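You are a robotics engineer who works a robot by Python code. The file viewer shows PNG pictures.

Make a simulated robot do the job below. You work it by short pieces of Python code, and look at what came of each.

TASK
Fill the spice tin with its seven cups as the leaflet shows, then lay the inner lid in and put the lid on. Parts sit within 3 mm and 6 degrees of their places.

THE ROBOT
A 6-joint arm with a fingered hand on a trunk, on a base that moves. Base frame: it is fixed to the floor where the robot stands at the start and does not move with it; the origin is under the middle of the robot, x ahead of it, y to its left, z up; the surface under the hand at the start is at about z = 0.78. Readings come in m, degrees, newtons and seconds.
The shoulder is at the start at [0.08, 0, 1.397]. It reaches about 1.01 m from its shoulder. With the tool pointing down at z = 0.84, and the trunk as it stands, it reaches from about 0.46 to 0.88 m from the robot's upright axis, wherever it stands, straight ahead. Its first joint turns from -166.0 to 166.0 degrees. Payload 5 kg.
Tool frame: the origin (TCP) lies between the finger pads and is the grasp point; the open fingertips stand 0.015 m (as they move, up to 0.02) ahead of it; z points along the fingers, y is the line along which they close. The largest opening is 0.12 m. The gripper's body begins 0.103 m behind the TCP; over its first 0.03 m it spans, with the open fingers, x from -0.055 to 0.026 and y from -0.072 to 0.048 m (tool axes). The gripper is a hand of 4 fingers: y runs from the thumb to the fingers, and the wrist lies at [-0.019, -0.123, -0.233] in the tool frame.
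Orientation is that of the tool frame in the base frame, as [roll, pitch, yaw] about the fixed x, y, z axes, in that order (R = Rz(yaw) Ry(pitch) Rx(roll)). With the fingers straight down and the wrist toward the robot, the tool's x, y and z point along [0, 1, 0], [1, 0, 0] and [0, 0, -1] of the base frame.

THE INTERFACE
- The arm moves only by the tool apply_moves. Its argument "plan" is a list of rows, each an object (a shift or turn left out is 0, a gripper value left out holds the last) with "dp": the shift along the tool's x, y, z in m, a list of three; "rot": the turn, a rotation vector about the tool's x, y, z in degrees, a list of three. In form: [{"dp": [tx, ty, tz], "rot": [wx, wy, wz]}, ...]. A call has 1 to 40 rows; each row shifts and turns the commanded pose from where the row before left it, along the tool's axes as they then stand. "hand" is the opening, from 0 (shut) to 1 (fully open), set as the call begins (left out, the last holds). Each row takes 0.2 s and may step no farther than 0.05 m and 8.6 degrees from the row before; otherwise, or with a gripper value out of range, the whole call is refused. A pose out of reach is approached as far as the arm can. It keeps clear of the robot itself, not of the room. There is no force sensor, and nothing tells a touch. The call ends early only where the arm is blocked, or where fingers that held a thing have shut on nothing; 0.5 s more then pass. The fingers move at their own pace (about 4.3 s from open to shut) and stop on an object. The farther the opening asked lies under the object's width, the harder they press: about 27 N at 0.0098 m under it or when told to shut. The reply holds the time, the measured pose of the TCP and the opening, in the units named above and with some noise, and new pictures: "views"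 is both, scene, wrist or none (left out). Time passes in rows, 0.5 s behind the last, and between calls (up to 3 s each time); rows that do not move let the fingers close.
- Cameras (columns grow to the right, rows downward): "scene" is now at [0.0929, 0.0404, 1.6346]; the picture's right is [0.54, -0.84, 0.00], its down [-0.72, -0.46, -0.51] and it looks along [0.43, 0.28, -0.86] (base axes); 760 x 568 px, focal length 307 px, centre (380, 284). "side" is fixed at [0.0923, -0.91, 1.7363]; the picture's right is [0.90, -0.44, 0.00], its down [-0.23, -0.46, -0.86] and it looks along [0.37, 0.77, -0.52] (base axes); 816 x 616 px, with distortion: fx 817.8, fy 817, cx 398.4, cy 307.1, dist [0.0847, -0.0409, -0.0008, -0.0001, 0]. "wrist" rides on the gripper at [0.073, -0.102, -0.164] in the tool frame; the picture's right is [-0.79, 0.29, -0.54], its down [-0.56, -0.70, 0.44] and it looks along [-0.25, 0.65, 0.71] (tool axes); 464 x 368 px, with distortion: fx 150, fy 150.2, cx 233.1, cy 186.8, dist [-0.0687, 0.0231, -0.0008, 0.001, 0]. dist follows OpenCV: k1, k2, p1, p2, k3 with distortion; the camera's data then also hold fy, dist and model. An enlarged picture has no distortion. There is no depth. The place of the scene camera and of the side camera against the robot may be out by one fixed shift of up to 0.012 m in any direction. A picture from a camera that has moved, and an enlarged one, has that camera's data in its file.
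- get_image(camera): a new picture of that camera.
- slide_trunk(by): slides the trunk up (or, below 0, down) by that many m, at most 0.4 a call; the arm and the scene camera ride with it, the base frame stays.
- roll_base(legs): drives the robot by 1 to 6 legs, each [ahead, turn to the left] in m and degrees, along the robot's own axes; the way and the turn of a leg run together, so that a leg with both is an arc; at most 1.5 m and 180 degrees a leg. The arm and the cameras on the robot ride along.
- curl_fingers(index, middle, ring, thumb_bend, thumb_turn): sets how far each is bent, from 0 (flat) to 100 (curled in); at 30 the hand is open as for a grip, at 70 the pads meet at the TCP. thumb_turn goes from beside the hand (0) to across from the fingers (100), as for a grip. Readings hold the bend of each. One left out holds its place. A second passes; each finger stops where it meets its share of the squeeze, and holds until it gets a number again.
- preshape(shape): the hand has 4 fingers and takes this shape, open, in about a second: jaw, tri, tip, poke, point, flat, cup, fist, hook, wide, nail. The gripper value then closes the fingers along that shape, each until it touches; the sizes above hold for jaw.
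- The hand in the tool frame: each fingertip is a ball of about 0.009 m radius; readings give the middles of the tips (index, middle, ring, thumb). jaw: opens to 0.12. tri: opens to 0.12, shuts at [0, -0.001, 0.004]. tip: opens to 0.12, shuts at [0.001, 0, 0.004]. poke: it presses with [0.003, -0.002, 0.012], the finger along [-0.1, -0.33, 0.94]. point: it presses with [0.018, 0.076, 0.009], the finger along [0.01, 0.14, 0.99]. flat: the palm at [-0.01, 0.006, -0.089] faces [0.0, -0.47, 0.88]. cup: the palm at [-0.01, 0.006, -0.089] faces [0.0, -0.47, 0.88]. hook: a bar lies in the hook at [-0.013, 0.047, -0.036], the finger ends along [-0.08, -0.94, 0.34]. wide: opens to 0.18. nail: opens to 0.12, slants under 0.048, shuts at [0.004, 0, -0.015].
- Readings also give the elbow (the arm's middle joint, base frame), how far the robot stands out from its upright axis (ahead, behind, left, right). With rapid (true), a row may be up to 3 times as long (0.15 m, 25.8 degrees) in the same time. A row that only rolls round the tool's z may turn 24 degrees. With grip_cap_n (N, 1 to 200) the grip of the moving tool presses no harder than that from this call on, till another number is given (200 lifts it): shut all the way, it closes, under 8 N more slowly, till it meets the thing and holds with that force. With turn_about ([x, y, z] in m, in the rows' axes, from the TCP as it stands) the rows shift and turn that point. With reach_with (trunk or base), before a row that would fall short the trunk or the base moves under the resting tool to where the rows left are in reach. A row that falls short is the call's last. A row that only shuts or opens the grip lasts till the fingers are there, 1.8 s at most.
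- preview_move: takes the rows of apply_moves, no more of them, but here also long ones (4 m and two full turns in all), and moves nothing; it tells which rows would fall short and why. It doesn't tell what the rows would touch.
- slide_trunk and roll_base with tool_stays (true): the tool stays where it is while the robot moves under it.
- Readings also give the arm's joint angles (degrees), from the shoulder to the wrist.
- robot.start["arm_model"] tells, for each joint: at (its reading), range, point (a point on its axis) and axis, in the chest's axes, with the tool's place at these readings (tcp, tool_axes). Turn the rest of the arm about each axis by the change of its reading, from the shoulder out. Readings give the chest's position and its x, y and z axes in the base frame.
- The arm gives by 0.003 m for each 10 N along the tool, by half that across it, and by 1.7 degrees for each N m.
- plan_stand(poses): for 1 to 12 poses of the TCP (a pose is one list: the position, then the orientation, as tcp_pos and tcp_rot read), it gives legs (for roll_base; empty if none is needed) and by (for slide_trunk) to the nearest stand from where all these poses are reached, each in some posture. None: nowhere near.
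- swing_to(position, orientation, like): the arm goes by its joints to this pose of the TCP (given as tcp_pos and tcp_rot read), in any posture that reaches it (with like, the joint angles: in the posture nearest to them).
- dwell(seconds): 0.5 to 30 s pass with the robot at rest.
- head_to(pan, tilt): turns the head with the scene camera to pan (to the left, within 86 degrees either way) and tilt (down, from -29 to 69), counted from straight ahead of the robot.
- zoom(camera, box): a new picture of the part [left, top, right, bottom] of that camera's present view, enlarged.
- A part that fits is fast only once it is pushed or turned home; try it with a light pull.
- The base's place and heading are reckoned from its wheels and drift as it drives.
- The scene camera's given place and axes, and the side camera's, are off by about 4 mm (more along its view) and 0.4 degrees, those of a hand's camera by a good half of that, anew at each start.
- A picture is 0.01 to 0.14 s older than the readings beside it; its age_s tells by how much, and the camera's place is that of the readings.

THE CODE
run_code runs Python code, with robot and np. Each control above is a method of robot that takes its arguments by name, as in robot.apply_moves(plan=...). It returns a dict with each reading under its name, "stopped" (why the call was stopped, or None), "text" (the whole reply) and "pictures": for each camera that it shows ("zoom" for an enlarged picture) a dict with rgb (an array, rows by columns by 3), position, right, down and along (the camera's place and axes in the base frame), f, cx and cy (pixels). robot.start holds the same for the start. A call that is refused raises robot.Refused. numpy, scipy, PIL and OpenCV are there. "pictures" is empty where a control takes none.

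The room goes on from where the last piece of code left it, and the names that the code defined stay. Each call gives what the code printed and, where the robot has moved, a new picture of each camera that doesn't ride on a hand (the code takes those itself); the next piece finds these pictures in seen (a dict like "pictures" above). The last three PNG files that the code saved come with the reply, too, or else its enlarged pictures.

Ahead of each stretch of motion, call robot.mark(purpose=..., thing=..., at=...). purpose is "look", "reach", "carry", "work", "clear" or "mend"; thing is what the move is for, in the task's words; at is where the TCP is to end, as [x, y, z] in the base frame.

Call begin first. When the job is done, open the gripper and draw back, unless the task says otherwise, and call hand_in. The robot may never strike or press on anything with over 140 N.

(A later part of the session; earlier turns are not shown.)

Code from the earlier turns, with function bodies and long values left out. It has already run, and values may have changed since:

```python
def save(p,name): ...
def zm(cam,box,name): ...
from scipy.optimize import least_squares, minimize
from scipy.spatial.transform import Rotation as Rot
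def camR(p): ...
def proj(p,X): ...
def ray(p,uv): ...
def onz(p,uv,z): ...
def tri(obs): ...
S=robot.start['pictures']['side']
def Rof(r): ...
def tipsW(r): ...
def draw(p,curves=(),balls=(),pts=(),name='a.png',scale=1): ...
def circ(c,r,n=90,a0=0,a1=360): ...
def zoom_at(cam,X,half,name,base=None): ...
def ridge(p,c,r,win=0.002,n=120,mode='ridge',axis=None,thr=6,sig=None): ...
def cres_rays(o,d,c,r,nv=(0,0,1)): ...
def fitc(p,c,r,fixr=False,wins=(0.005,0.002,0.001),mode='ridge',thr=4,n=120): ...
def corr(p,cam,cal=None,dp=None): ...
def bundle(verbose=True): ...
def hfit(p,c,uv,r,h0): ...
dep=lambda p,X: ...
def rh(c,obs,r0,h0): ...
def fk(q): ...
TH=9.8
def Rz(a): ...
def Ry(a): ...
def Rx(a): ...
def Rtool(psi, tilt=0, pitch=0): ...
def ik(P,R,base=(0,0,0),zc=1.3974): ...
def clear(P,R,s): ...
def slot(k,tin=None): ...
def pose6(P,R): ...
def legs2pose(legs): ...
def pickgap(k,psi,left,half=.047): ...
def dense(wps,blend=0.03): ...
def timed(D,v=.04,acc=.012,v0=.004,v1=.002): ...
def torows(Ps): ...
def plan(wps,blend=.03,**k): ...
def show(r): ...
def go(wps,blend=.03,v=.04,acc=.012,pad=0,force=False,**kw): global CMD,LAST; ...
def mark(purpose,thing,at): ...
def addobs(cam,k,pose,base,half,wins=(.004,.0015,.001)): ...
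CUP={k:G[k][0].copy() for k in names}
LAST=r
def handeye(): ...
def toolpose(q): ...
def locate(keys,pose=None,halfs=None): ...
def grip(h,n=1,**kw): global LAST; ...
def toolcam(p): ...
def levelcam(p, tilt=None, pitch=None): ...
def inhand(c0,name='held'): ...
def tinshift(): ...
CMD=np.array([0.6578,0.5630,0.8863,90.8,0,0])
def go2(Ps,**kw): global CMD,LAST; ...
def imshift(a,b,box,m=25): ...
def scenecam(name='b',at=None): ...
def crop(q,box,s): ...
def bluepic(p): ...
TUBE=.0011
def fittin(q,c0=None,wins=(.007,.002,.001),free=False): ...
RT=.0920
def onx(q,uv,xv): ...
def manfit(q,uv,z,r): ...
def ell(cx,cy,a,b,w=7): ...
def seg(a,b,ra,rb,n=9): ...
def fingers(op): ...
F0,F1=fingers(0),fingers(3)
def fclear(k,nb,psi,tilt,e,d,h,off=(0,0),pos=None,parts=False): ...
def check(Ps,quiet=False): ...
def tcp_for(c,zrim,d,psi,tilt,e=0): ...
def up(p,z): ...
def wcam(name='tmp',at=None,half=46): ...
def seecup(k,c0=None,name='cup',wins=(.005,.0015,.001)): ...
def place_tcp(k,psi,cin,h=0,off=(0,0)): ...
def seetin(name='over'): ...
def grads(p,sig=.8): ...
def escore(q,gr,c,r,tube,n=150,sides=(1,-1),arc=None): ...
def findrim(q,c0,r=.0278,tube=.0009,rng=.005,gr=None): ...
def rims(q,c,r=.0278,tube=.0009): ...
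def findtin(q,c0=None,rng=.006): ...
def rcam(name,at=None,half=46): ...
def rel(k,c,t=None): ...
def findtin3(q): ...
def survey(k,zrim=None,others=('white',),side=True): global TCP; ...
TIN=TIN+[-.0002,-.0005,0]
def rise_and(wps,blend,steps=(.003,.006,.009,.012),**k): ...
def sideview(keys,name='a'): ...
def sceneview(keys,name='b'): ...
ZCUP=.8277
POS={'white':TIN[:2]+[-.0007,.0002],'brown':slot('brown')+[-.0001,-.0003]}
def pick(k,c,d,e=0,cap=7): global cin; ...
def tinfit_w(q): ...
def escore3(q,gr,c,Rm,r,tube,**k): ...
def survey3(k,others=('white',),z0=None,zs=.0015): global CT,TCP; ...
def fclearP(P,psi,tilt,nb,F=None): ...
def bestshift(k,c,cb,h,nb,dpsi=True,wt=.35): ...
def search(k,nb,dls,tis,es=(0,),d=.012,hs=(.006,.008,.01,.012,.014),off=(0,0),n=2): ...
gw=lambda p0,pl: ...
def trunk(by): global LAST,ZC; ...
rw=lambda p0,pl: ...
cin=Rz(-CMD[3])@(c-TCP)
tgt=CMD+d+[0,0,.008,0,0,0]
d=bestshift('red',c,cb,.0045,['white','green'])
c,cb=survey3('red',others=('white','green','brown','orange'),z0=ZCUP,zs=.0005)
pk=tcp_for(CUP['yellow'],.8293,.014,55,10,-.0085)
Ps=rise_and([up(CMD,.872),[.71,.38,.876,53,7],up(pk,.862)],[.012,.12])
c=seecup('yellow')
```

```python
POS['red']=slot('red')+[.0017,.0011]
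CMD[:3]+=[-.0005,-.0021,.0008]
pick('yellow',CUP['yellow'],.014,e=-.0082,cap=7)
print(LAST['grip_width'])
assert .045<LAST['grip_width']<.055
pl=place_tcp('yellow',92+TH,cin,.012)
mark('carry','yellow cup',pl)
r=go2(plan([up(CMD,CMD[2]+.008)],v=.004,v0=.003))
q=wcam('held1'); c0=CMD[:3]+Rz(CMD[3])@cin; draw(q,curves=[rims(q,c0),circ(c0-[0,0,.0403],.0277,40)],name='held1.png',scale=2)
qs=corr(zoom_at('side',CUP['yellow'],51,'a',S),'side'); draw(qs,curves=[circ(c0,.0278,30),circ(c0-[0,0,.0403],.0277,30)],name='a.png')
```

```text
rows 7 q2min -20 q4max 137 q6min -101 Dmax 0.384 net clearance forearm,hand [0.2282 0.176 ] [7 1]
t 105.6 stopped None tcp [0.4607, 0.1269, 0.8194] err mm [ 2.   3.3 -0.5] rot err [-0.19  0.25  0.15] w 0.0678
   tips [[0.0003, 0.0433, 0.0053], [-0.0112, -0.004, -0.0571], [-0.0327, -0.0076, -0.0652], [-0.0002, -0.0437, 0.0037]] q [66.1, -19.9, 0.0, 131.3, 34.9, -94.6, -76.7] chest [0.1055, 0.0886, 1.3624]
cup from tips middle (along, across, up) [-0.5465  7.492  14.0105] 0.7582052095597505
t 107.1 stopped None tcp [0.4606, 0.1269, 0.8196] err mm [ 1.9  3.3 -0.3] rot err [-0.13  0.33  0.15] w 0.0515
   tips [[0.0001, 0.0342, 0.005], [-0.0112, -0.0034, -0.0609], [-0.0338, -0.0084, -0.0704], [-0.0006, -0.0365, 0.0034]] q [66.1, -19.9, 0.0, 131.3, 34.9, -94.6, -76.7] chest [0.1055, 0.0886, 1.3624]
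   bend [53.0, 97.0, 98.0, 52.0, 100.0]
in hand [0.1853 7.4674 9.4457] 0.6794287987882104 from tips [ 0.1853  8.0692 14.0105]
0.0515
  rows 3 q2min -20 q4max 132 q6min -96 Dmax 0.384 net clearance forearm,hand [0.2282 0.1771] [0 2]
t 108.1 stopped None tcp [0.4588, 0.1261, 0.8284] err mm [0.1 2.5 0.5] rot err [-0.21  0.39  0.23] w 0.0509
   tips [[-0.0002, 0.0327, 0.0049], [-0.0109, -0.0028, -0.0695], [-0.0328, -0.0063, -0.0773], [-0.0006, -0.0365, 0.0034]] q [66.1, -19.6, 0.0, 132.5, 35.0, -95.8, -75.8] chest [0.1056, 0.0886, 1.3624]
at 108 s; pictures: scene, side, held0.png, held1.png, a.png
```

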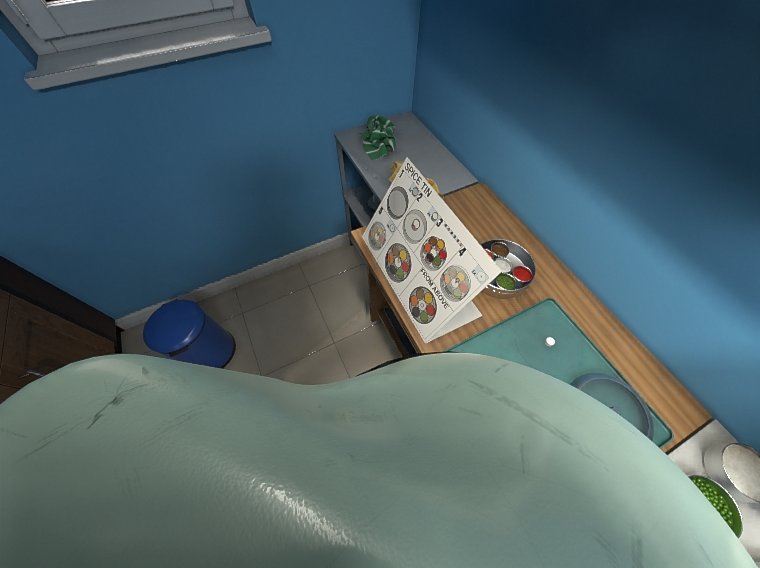

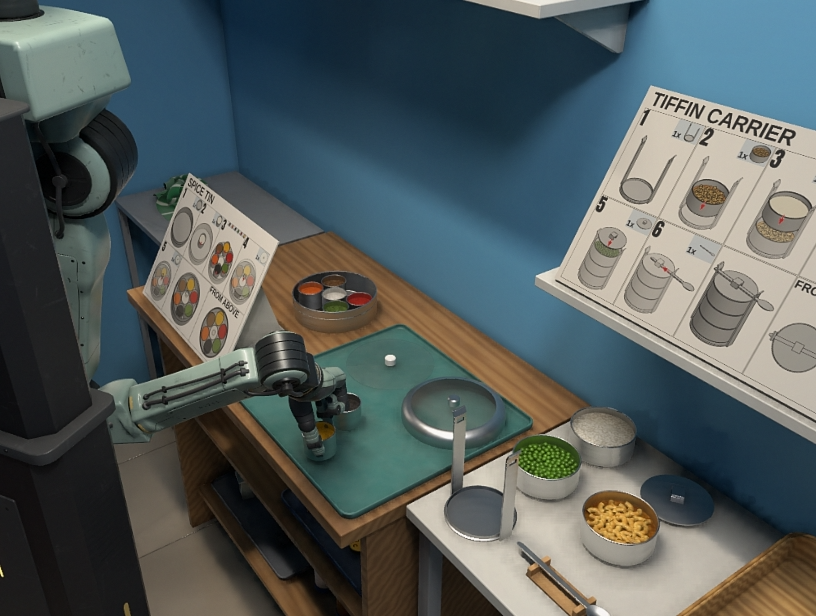

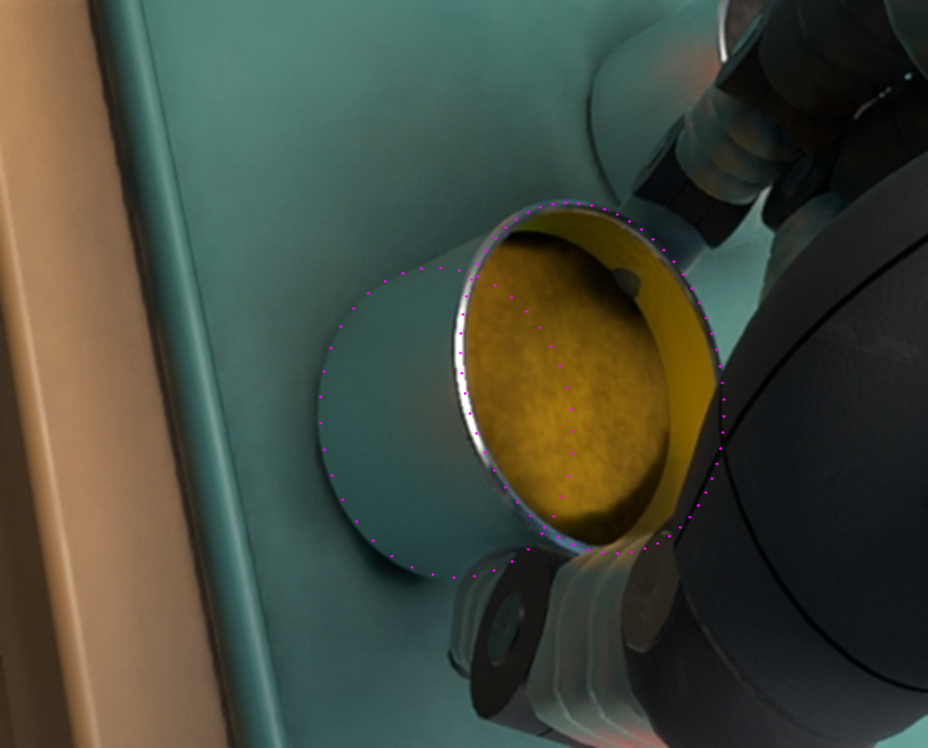

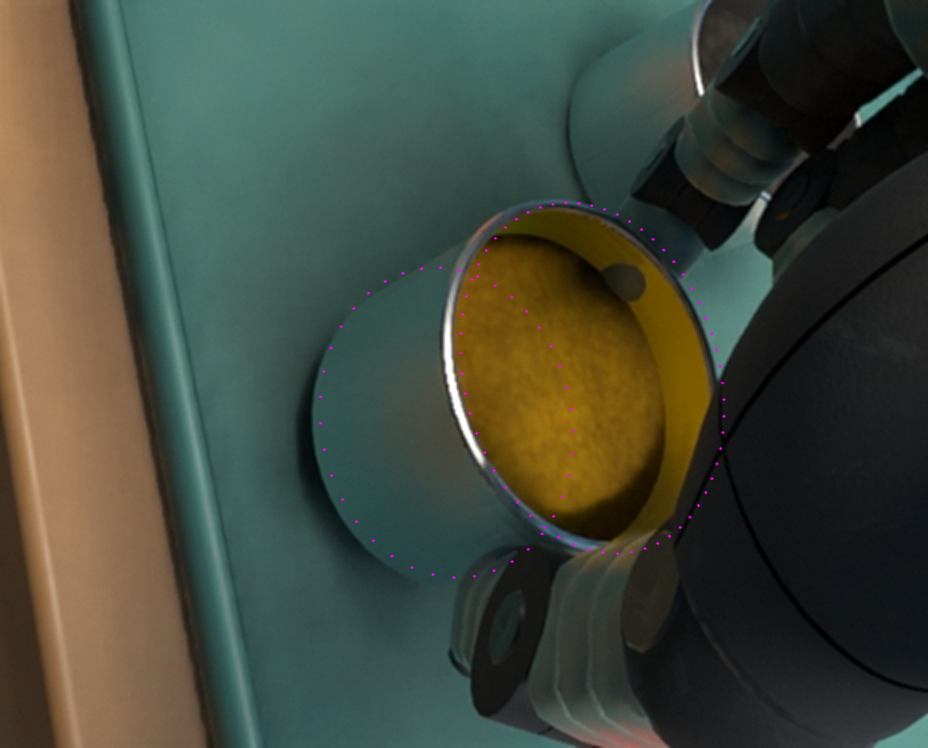

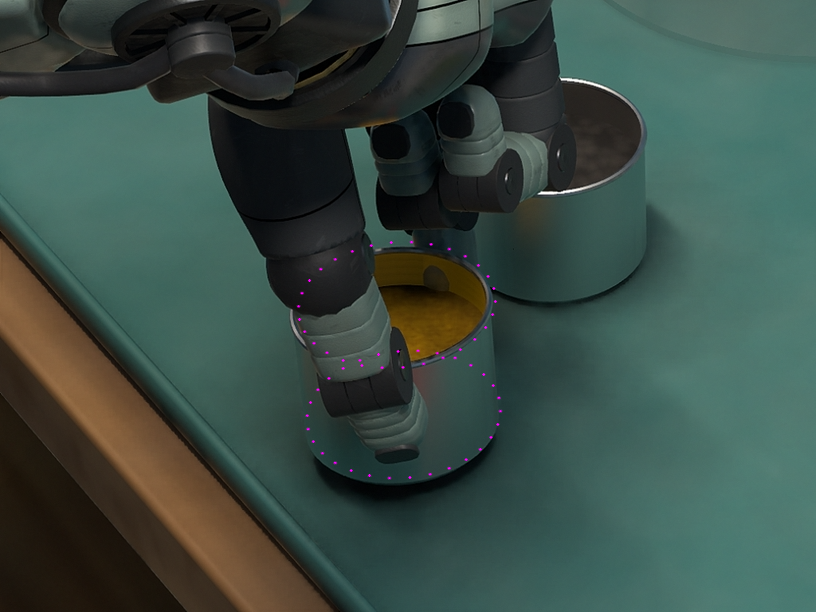

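```python
def fitpose(cams,c0,zs=.003):
    dv=c0-cams[0][0]['position']; dv/=dv[2]
    def f(x):
        c=c0+x[:3]*.001; Rm=Rot.from_rotvec(np.r_[x[3:],0],degrees=True).as_matrix(); s=0
        for q_,g_,w in cams: s+=w*(escore3(q_,g_,c,Rm,.0278,.0009,n=100)+escore3(q_,g_,c-Rm[:,2]*.0403,Rm,.0277,0,n=100,sides=(1,),arc='front'))
        return -s+.01*(x[2]*.001/zs)**2+.001*(x[3:]**2).sum()
    rng=np.random.default_rng(0); X=rng.normal(size=(500,5))*[1.2,1.2,1.2,2,2]; X=X[np.argsort([f(x) for x in X])[:5]]
    best=min((minimize(f,x,method='Nelder-Mead',options=dict(xatol=.05,fatol=1e-3,maxfev=300,initial_simplex=x+np.r_[np.zeros((1,5)),np.diag([.4,.4,.4,1,1])])) for x in X),key=lambda s:s.fun)
    return c0+best.x[:3]*.001,best.x[3:],-best.fun
c1,t1,s=fitpose([(q,grads(q),1.5),(qs,grads(qs),.5)],c0-[0,0,.0015]); print(Rz(-CMD[3])@(c1-CMD[:3])*1000,Rz(-CMD[3])[:2,:2]@t1,s)
A=q
r=robot.dwell(seconds=1.5); show(r)
q=wcam('held2'); print('rim',imshift(A,q,(215,110,260,250)),'far rim',imshift(A,q,(260,95,350,150)),'bottom',imshift(A,q,(150,140,200,280)))
Rm=Rot.from_rotvec(np.r_[t1,0],degrees=True).as_matrix(); draw(q,curves=[c1+circ([0,0,0],.0278,40)@Rm.T,c1+circ([0,0,-.0403],.0277,40)@Rm.T],name='held2.png',scale=2)
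```

```text
[0.6946 8.3412 7.3645] [-1.8002  3.0562] 1.775044705580215
t 109.6 stopped None tcp [0.4589, 0.1261, 0.8282] err mm [0.2 2.5 0.3] rot err [-0.21  0.39  0.23] w 0.0506
   tips [[-0.0002, 0.0327, 0.0049], [-0.0109, -0.0028, -0.0695], [-0.0328, -0.0063, -0.0773], [-0.0006, -0.0365, 0.0034]] q [66.1, -19.6, 0.0, 132.5, 35.0, -95.8, -75.8] chest [0.1056, 0.0886, 1.3624]
rim (np.float64(-0.11), np.float64(-0.22), 1.0) far rim (np.float64(0.0), np.float64(0.0), 1.0) bottom (np.float64(0.11), np.float64(0.22), 1.0)
at 110 s; pictures: scene, side, held2.png
```

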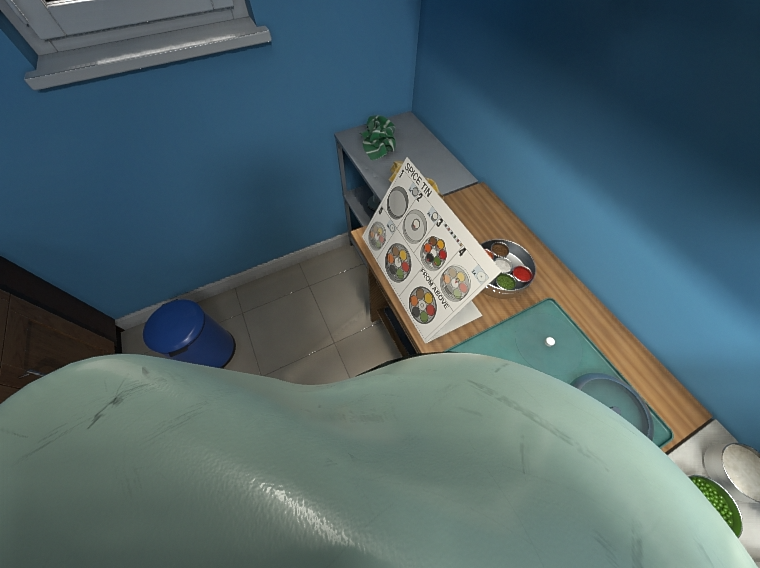

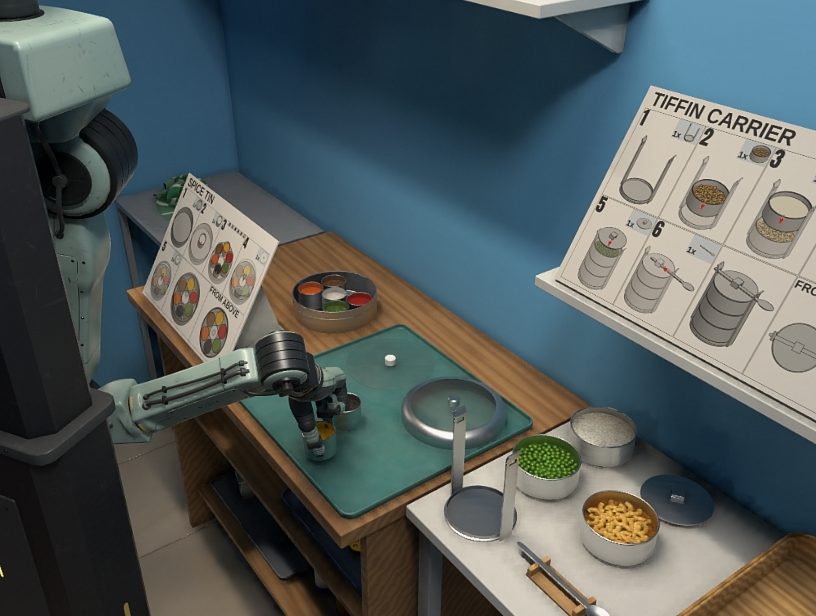

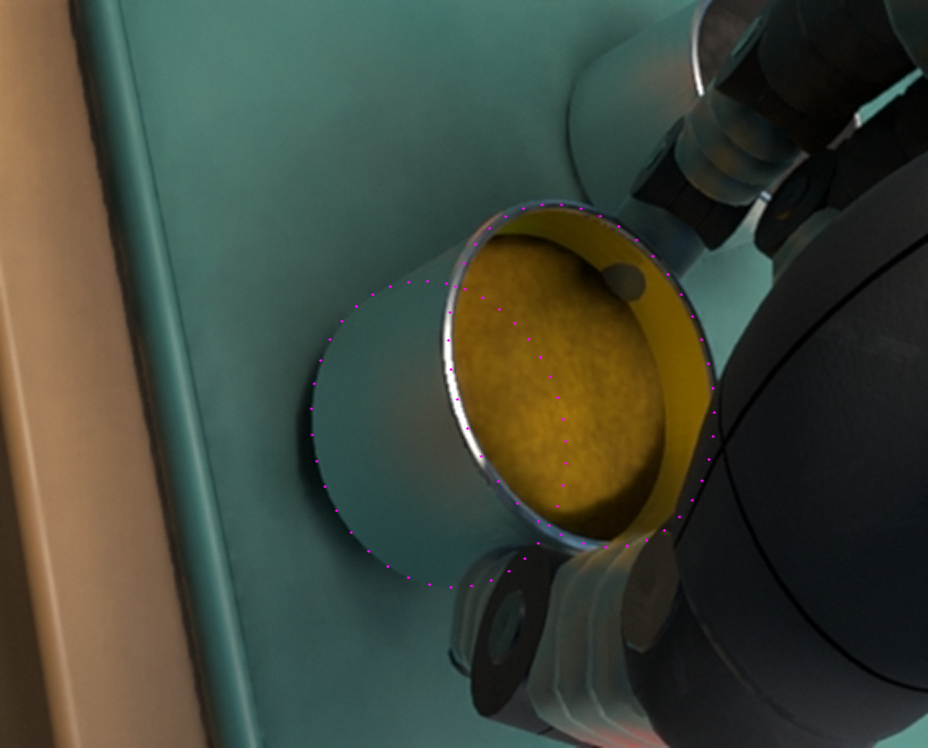

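```python
def angles(Rn,x0): return least_squares(lambda a:Rot.from_matrix(Rtool(*a)@Rn.T).as_rotvec(),x0).x
def fclearR(P,R,nb,F=None):
    F=np.r_[F0,F1] if F is None else F; X=P+F[:,:3]@R.T; out=[]
    def dist(dr,dz): return np.where(dz>0,np.hypot(np.maximum(dr,0),dz),dr)-F[:,3]
    rr=np.linalg.norm(X[:,:2]-TIN[:2],axis=1); out.append(dist(abs(rr-RT)-TUBE,X[:,2]-TIN[2]-.001).min())
    for j in nb: out.append(dist(np.linalg.norm(X[:,:2]-POS[j],axis=1)-.0282,X[:,2]-ZCUP-.0005).min())
    return np.array(out)
def fclearP(P,psi,tilt,nb,F=None): return fclearR(P,Rtool(psi,tilt,CMD[5]),nb,F)
R=Rtool(*CMD[3:]); ctool=R.T@(c1-CMD[:3]); Rc=Rot.from_rotvec(-.85*np.r_[t1,0],degrees=True).as_matrix()
a=angles(Rc@R,CMD[3:]); a[0]=92+TH; print(a)
cin=Rz(-a[0])@Rtool(*a)@ctool
pl=np.r_[np.r_[slot('yellow')+[.0003,.001],ZCUP+.012]-Rtool(*a)@ctool,a]
r=go2(plan([up(CMD,.884),np.r_[.69,.36,.884,80,a[1],a[2]],up(pl,.877)],blend=[.012,.12],v=.035,acc=.009,v1=.001))
c,cb=survey3('yellow',others=('white','red','brown'))
for h in (.008,.010,.012,.014): bestshift('yellow',c,cb,h,['white','brown','red'])
```

```text
[101.8      8.4688  -2.5975]
  rows 22 q2min -20 q4max 139 q6min -103 Dmax 0.697 net clearance forearm,hand [0.0688 0.109 ] [22 17]
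t 114.4 stopped None tcp [0.727, 0.5814, 0.8752] err mm [ 1.   2.6 -1.8] rot err [-0.12  0.45 -0.22] w 0.0507
   tips [[-0.0002, 0.0327, 0.0049], [-0.0109, -0.0028, -0.0695], [-0.0329, -0.005, -0.0772], [0.0012, -0.0363, 0.0028]] q [11.5, 43.6, 0.0, 54.3, 36.1, -79.6, -76.7] chest [0.1057, 0.0888, 1.3624]
tin seen [0.8 0.4 1.2] 205 0.15 tcp-CMD [ 0.5  0.5 -3. ]
   white [-1.6 -0.1] 0.9
   red (array([1.1, 0.9]), 'rad,tan', array([-0. ,  1.4])) 1.4
   brown (array([-1. , -0.6]), 'rad,tan', array([-0.9,  0.8])) 1.04
side tin [ 0.3 -0.1  0. ]
scene tin [2.4 2.6 0. ] 0.6
wrist only (array([0.6, 1.7]), 'rad,tan', array([0.9, 1.5])) 0.8816
held rim (array([0.7, 1.7]), 'rad,tan', array([1. , 1.6])) z 0.8814 tilt [-0.3  0.1] bottom (array([0.6, 1.5]), 'rad,tan', array([0.9, 1.4])) in hand [0.6 8.3 7.4]
h 0.008 shift [-0.7 -1.  -0.3] clear [-0.3 40.2  1.6 -0.3] cup (array([-0.1,  0.5]), 'rad,tan', array([0. , 0.5]))
h 0.01 shift [-0.7 -1.  -0.5] clear [ 0.  40.3  2.3  0. ] cup (array([-0.1,  0.6]), 'rad,tan', array([0. , 0.6]))
h 0.012 shift [-0.7 -1.  -0.8] clear [ 0.4 40.5  3.2  0.4] cup (array([-0.1,  0.6]), 'rad,tan', array([0. , 0.6]))
h 0.014 shift [-0.7 -1.  -0.9] clear [ 0.7 40.6  3.9  0.7] cup (array([-0.1,  0.6]), 'rad,tan', array([-0. ,  0.6]))
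at 114 s; pictures: scene, side, held1.png, a.png, b.png
```

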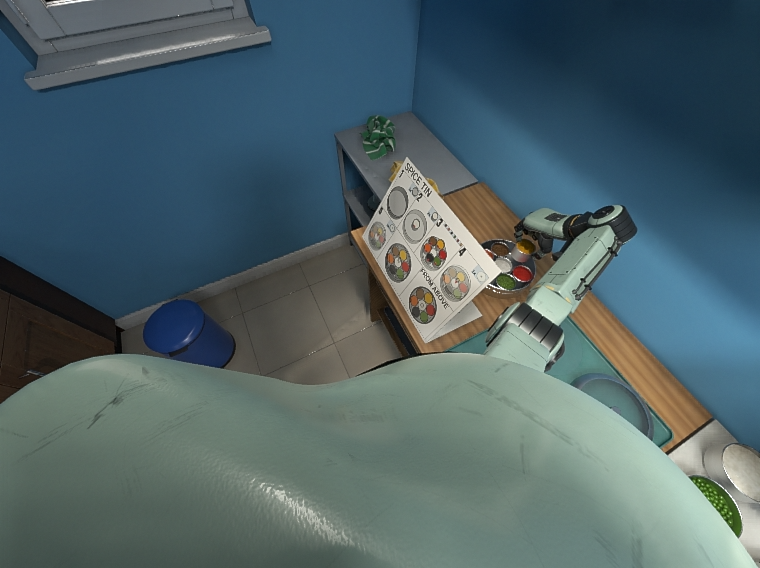

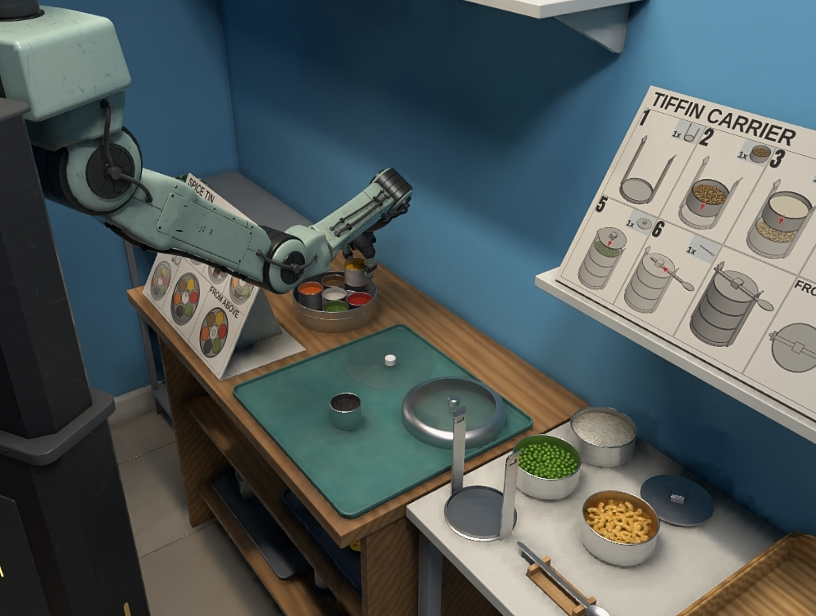

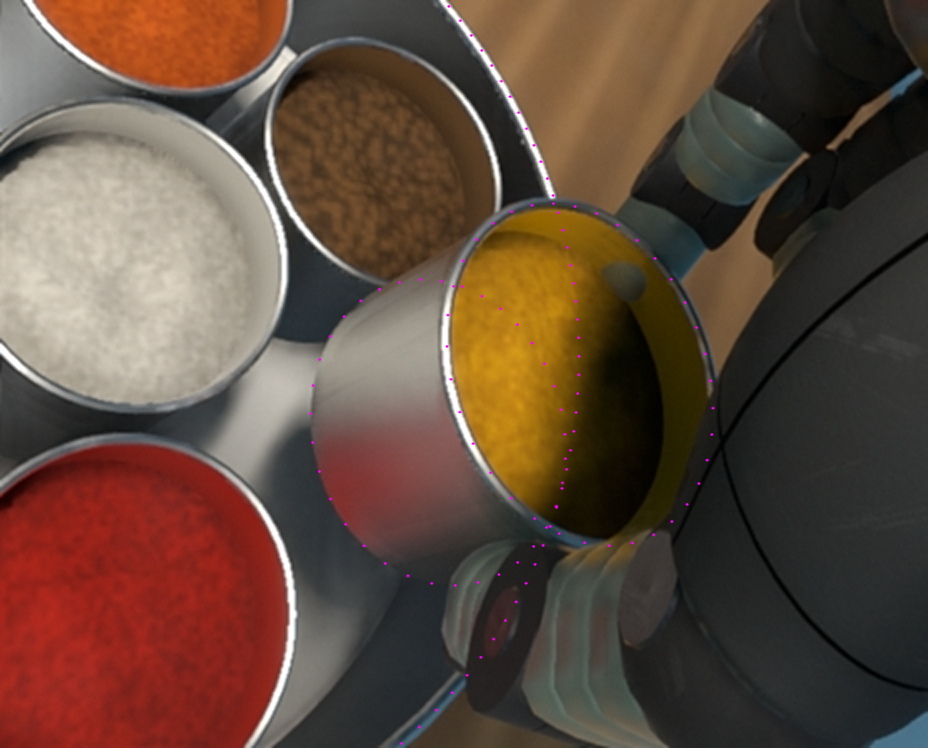

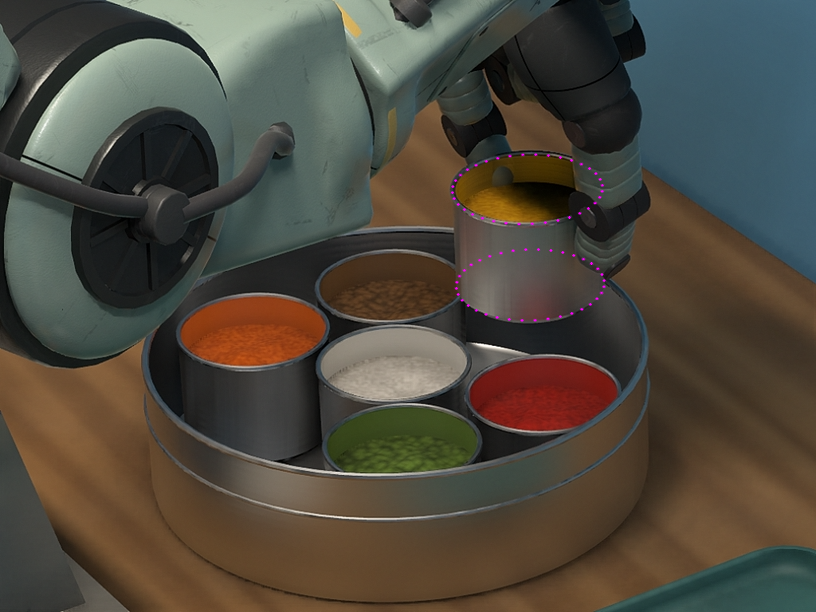

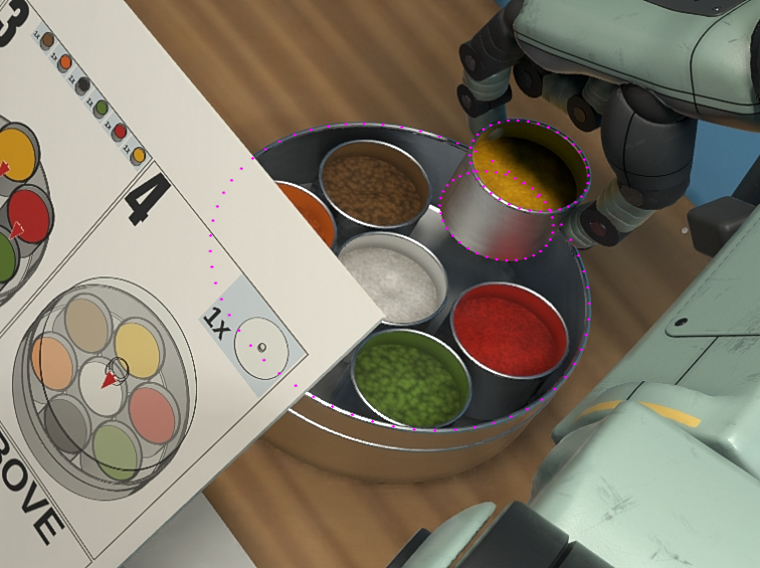

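```python
cin=Rz(-CMD[3])@(c-TCP)
tgt=CMD+[-.0007,-.0008,ZCUP+.021-c[2],-.5,0,0]
r=go2(plan([up(tgt,CMD[2]-.003),tgt],blend=.001,v=.008,acc=.003,v0=.002,v1=.001))
c,cb=survey3('yellow',others=('white','red','brown'))
for h in (.008,.010,.012,.014): bestshift('yellow',c,cb,h,['white','brown','red'])
```

```text
rows 7 q2min 43 q4max 56 q6min -80 Dmax 0.708 net clearance forearm,hand [0.0662 0.1202] [7 1]
t 116.0 stopped None tcp [0.727, 0.5809, 0.8435] err mm [ 1.7  2.9 -0.8] rot err [-0.01  0.47 -0.1 ] w 0.0504
   tips [[-0.0002, 0.0327, 0.0049], [-0.0109, -0.0028, -0.0695], [-0.0329, -0.005, -0.0772], [-0.0008, -0.036, 0.003]] q [11.6, 43.2, 0.0, 49.7, 36.7, -75.2, -79.4] chest [0.1057, 0.0887, 1.3624]
tin seen [0.6 0.1 0.2] 186 0.14 tcp-CMD [ 0.7 -0.6 -2.2]
   white [-1.4  0.1] 0.91
   red (array([1.2, 1.2]), 'rad,tan', array([-0.1,  1.7])) 1.46
   brown (array([-1. , -0.3]), 'rad,tan', array([-0.6,  0.8])) 1.1
side tin [ 0.3 -0.2  0. ]
scene tin [2.4 2.3 0. ] 0.56
wrist only (array([ 0.7, -0. ]), 'rad,tan', array([ 0.7, -0.2])) 0.8495
held rim (array([ 0.7, -0.3]), 'rad,tan', array([ 0.6, -0.4])) z 0.8497 tilt [-0.1 -0.3] bottom (array([ 0.9, -0.4]), 'rad,tan', array([ 0.8, -0.5])) in hand [0.3 7.8 7.6]
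h 0.008 shift [-0.9  0.9  1. ] clear [-0.3 39.2  0.3 -0.3] cup (array([-0. ,  0.5]), 'rad,tan', array([0.1, 0.5]))
h 0.01 shift [-0.9  0.9  0.9] clear [ 0.  39.3  1.   0. ] cup (array([-0. ,  0.6]), 'rad,tan', array([0.1, 0.6]))
h 0.012 shift [-0.9  0.9  0.7] clear [ 0.4 39.4  1.9  0.4] cup (array([-0. ,  0.5]), 'rad,tan', array([0. , 0.5]))
h 0.014 shift [-0.9  0.9  0.5] clear [ 0.7 39.6  2.7  0.7] cup (array([-0.1,  0.6]), 'rad,tan', array([0. , 0.6]))
at 116 s; pictures: scene, side, held1.png, a.png, b.png
```

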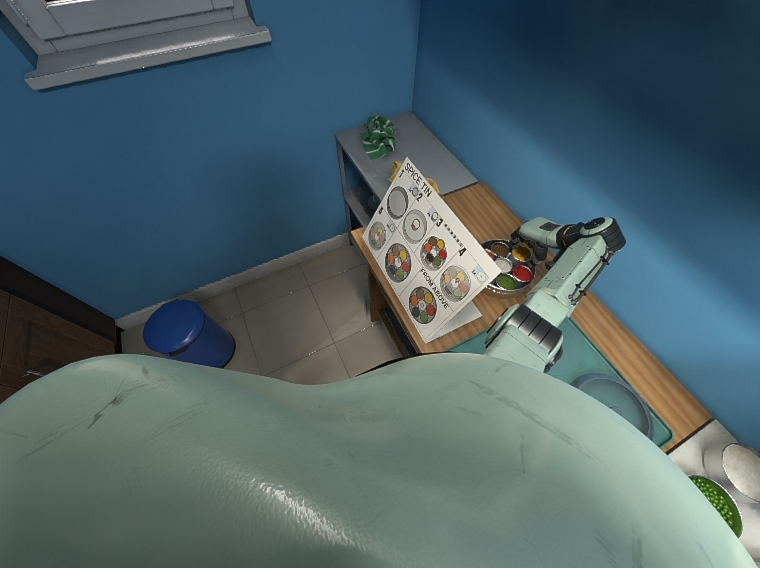

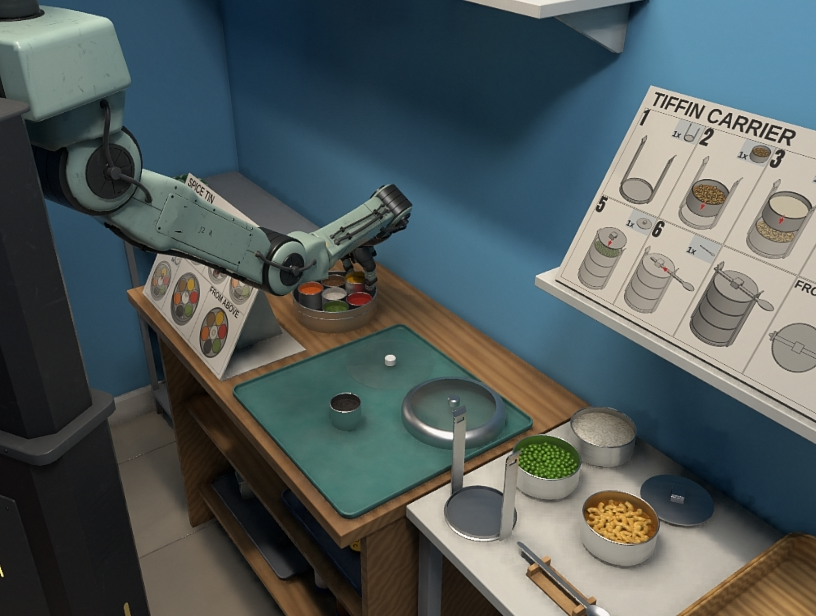

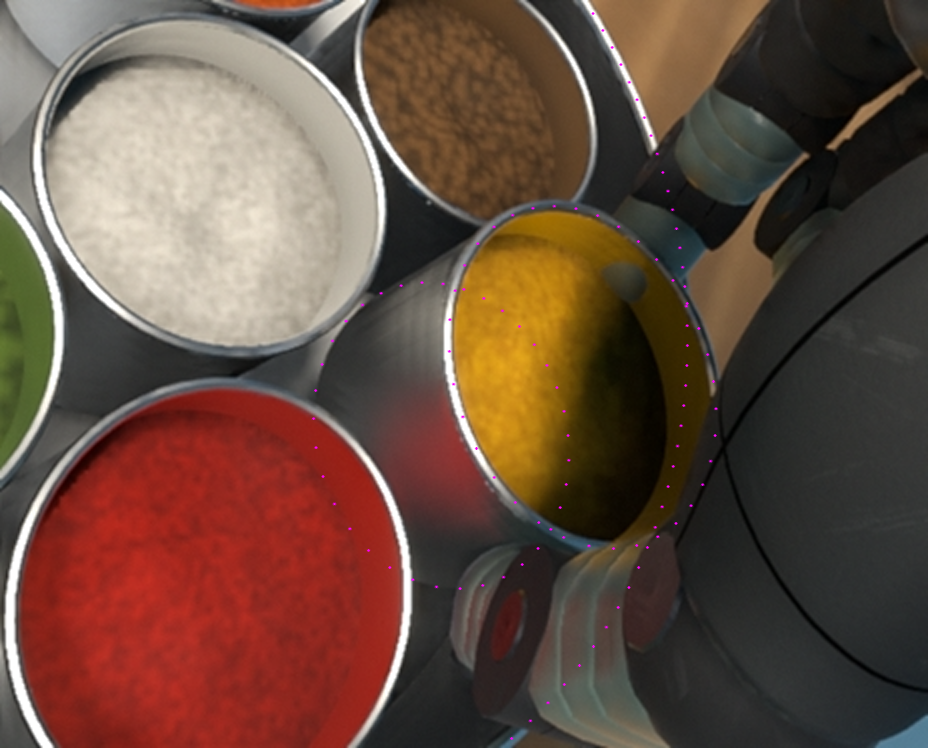

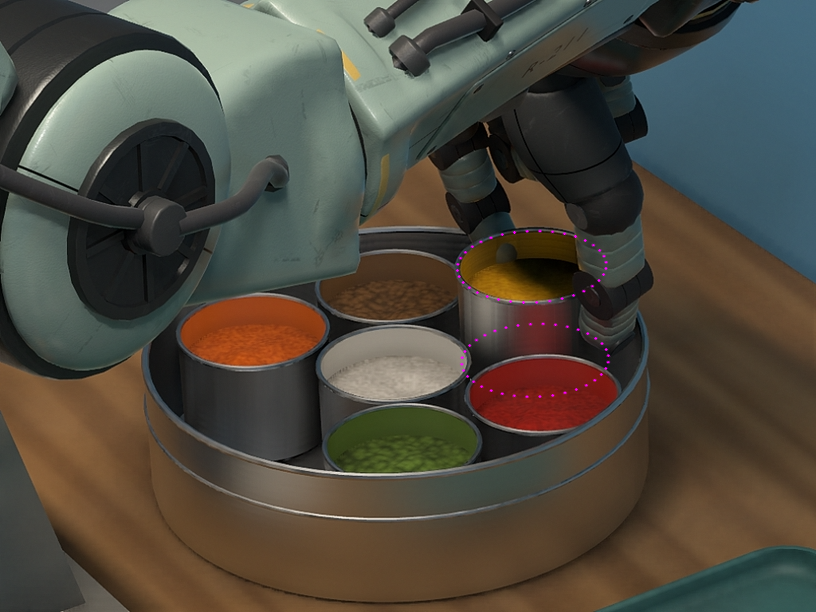

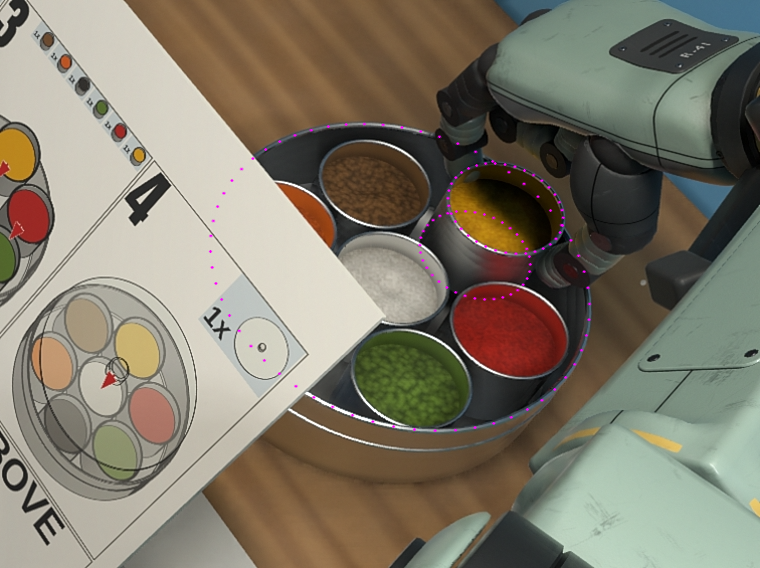

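```python
r=go2(plan([CMD+[-.0008,.0007,ZCUP+.0098-c[2],0,0,0]],v=.004,acc=.003,v0=.002,v1=.001))
c,cb=survey3('yellow',others=('white','red','brown')); print(np.round(fclearP(TCP,CMD[3],CMD[4],['white','brown','red'])*1000,1))
if np.linalg.norm(c[:2]-slot('yellow'))<.0013:
    mark('clear','yellow cup',up(CMD,.87)); r=grip(.0565/.12)
    c,cb=survey3('yellow',others=('white','green','brown','orange','red'),z0=ZCUP,zs=.0005)
```

```text
rows 4 q2min 43 q4max 51 q6min -76 Dmax 0.713 net clearance forearm,hand [0.0652 0.126 ] [4 0]
t 117.2 stopped None tcp [0.7233, 0.5825, 0.8289] err mm [-1.2  3.8 -3.2] rot err [-0.01  0.47 -0.1 ] w 0.0504
   tips [[-0.0002, 0.0327, 0.0049], [-0.0109, -0.0028, -0.0695], [-0.0329, -0.005, -0.0772], [0.0003, -0.0362, 0.0025]] q [11.4, 43.3, 0.0, 47.2, 37.0, -73.2, -80.7] chest [0.1057, 0.0888, 1.3624]
tin seen [-0.1  1.2 -0.3] 170 0.15 tcp-CMD [-0.1  0.3 -3.3]
   white [-1.5  0.2] 0.98
   red (array([1.3, 1.2]), 'rad,tan', array([-0.1,  1.8])) 1.47
   brown (array([-1., -0.]), 'rad,tan', array([-0.4,  0.9])) 1.14
side tin [ 0.3 -0.2  0. ]
scene tin [2.2 2.5 0. ] 0.62
wrist only (array([-1.2,  1.4]), 'rad,tan', array([-1. ,  1.6])) 0.8362
held rim (array([-1.4,  0.9]), 'rad,tan', array([-1.2,  1.1])) z 0.8368 tilt [ 0.3 -0.9] bottom (array([-0.8,  1.1]), 'rad,tan', array([-0.6,  1.2])) in hand [-0.   8.2  8. ]
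[ 1.4 39.4  0.4 -1.3]
at 117 s; pictures: scene, side, held1.png, a.png, b.png
```

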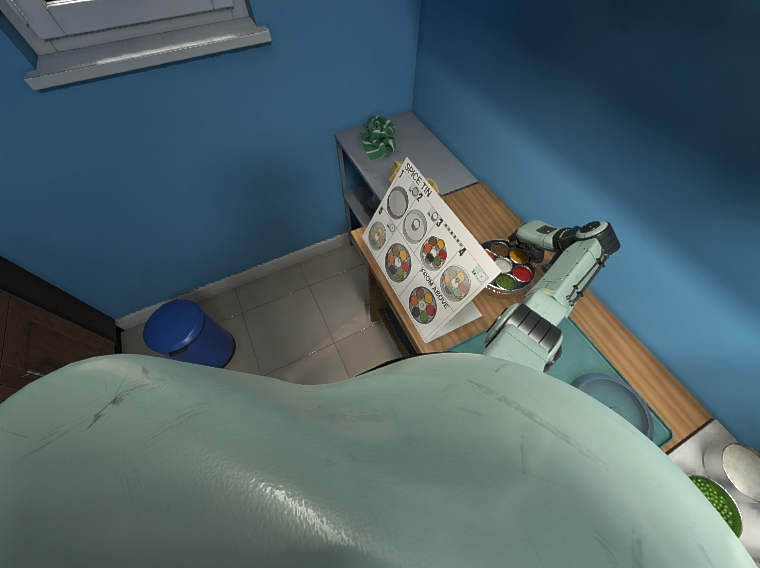

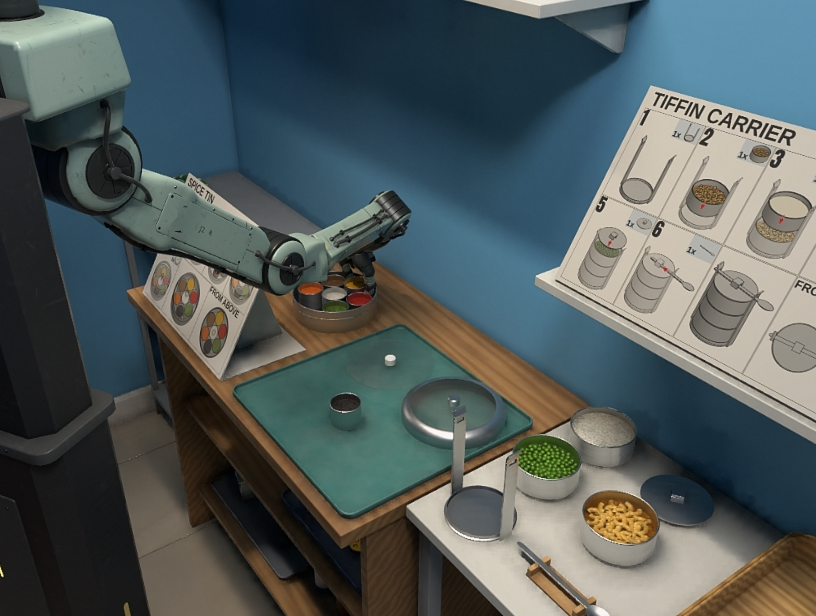

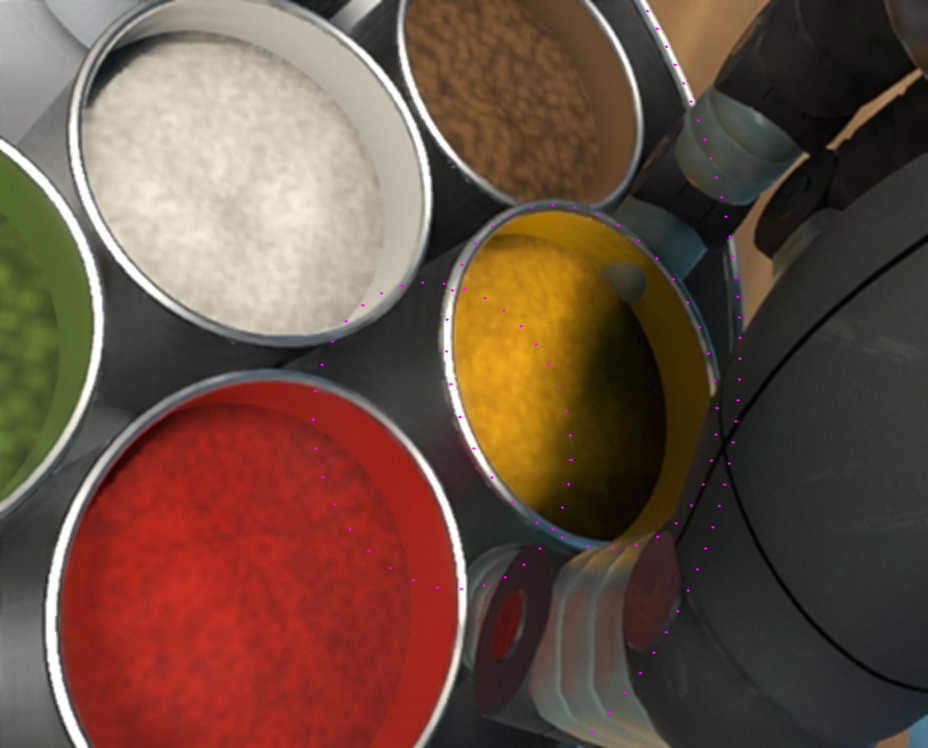

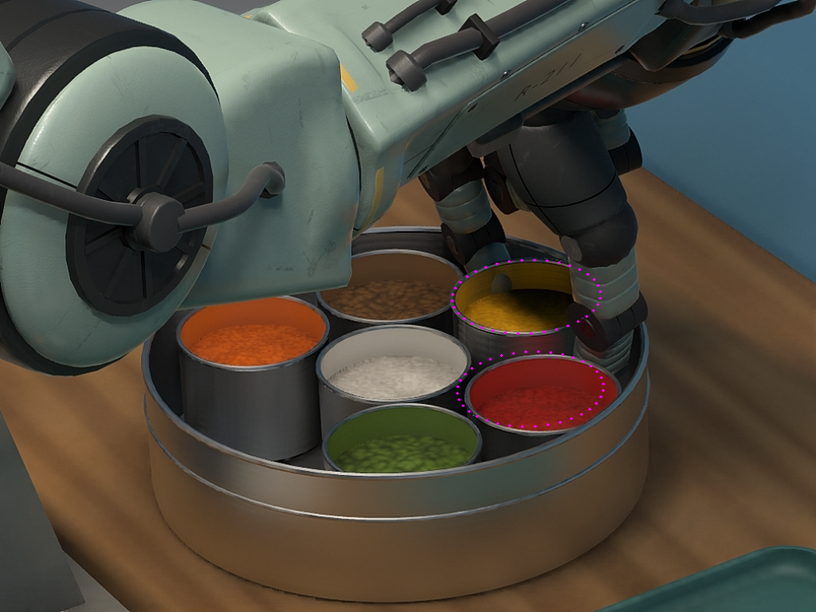

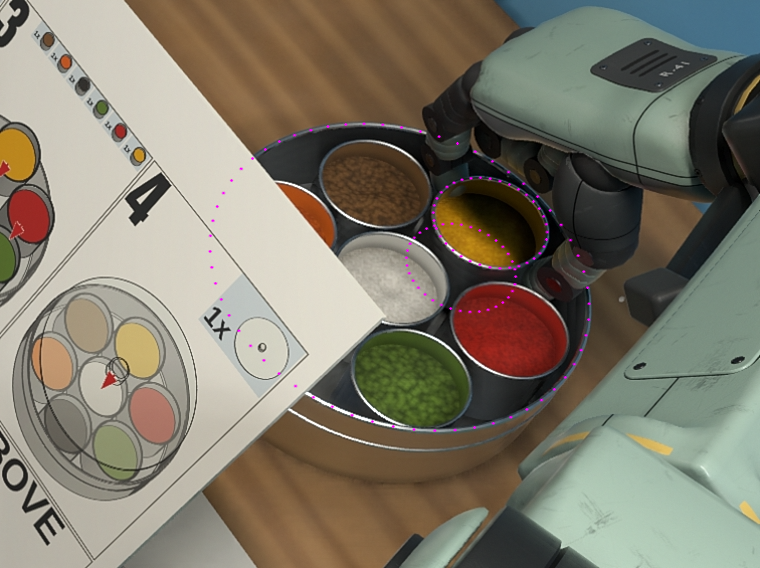

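```python
r=go2(plan([CMD+[.0011,-.0004,0,0,0,0]],v=.001,v0=.0006,v1=.0006))
c,cb=survey3('yellow',others=('red',)); print(np.round(fclearP(TCP,CMD[3],CMD[4],['white','brown','red'])*1000,1))
if np.linalg.norm(c[:2]-slot('yellow')-[.0004,0])<.0012:
    mark('clear','yellow cup',up(CMD,.87)); r=grip(.0565/.12)
    c,cb=survey3('yellow',others=('white','green','brown','orange','red'),z0=ZCUP,zs=.0005)
```

```text
rows 2 q2min 43 q4max 49 q6min -74 Dmax 0.714 net clearance forearm,hand [0.0652 0.1293] [0 0]
t 117.8 stopped None tcp [0.7252, 0.5797, 0.8299] err mm [-0.4  1.4 -2.2] rot err [-0.01  0.47 -0.1 ] w 0.0505
   tips [[-0.0002, 0.0327, 0.0049], [-0.0109, -0.0028, -0.0695], [-0.0329, -0.005, -0.0772], [0.0013, -0.036, 0.0027]] q [11.6, 43.3, 0.0, 47.3, 37.0, -73.4, -80.7] chest [0.1057, 0.0887, 1.3624]
tin seen [-0.8 -0.2  0.7] 180 0.15 tcp-CMD [-0.4 -0.7 -3. ]
   red (array([0.9, 0.9]), 'rad,tan', array([-0.1,  1.2])) 1.45
side tin [ 0.3 -0.2  0. ]
scene tin [2.2 2.5 0. ] 0.61
wrist only (array([-0.9, -0.1]), 'rad,tan', array([-0.9,  0.1])) 0.8366
held rim (array([-0.8, -0.3]), 'rad,tan', array([-0.8, -0.1])) z 0.837 tilt [ 0.1 -0.2] bottom (array([-0.7, -0.2]), 'rad,tan', array([-0.7, -0.1])) in hand [0.3 8.5 7.8]
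[ 0.1 39.4  1.4 -1. ]
at 118 s; pictures: scene, side, held1.png, a.png, b.png
```

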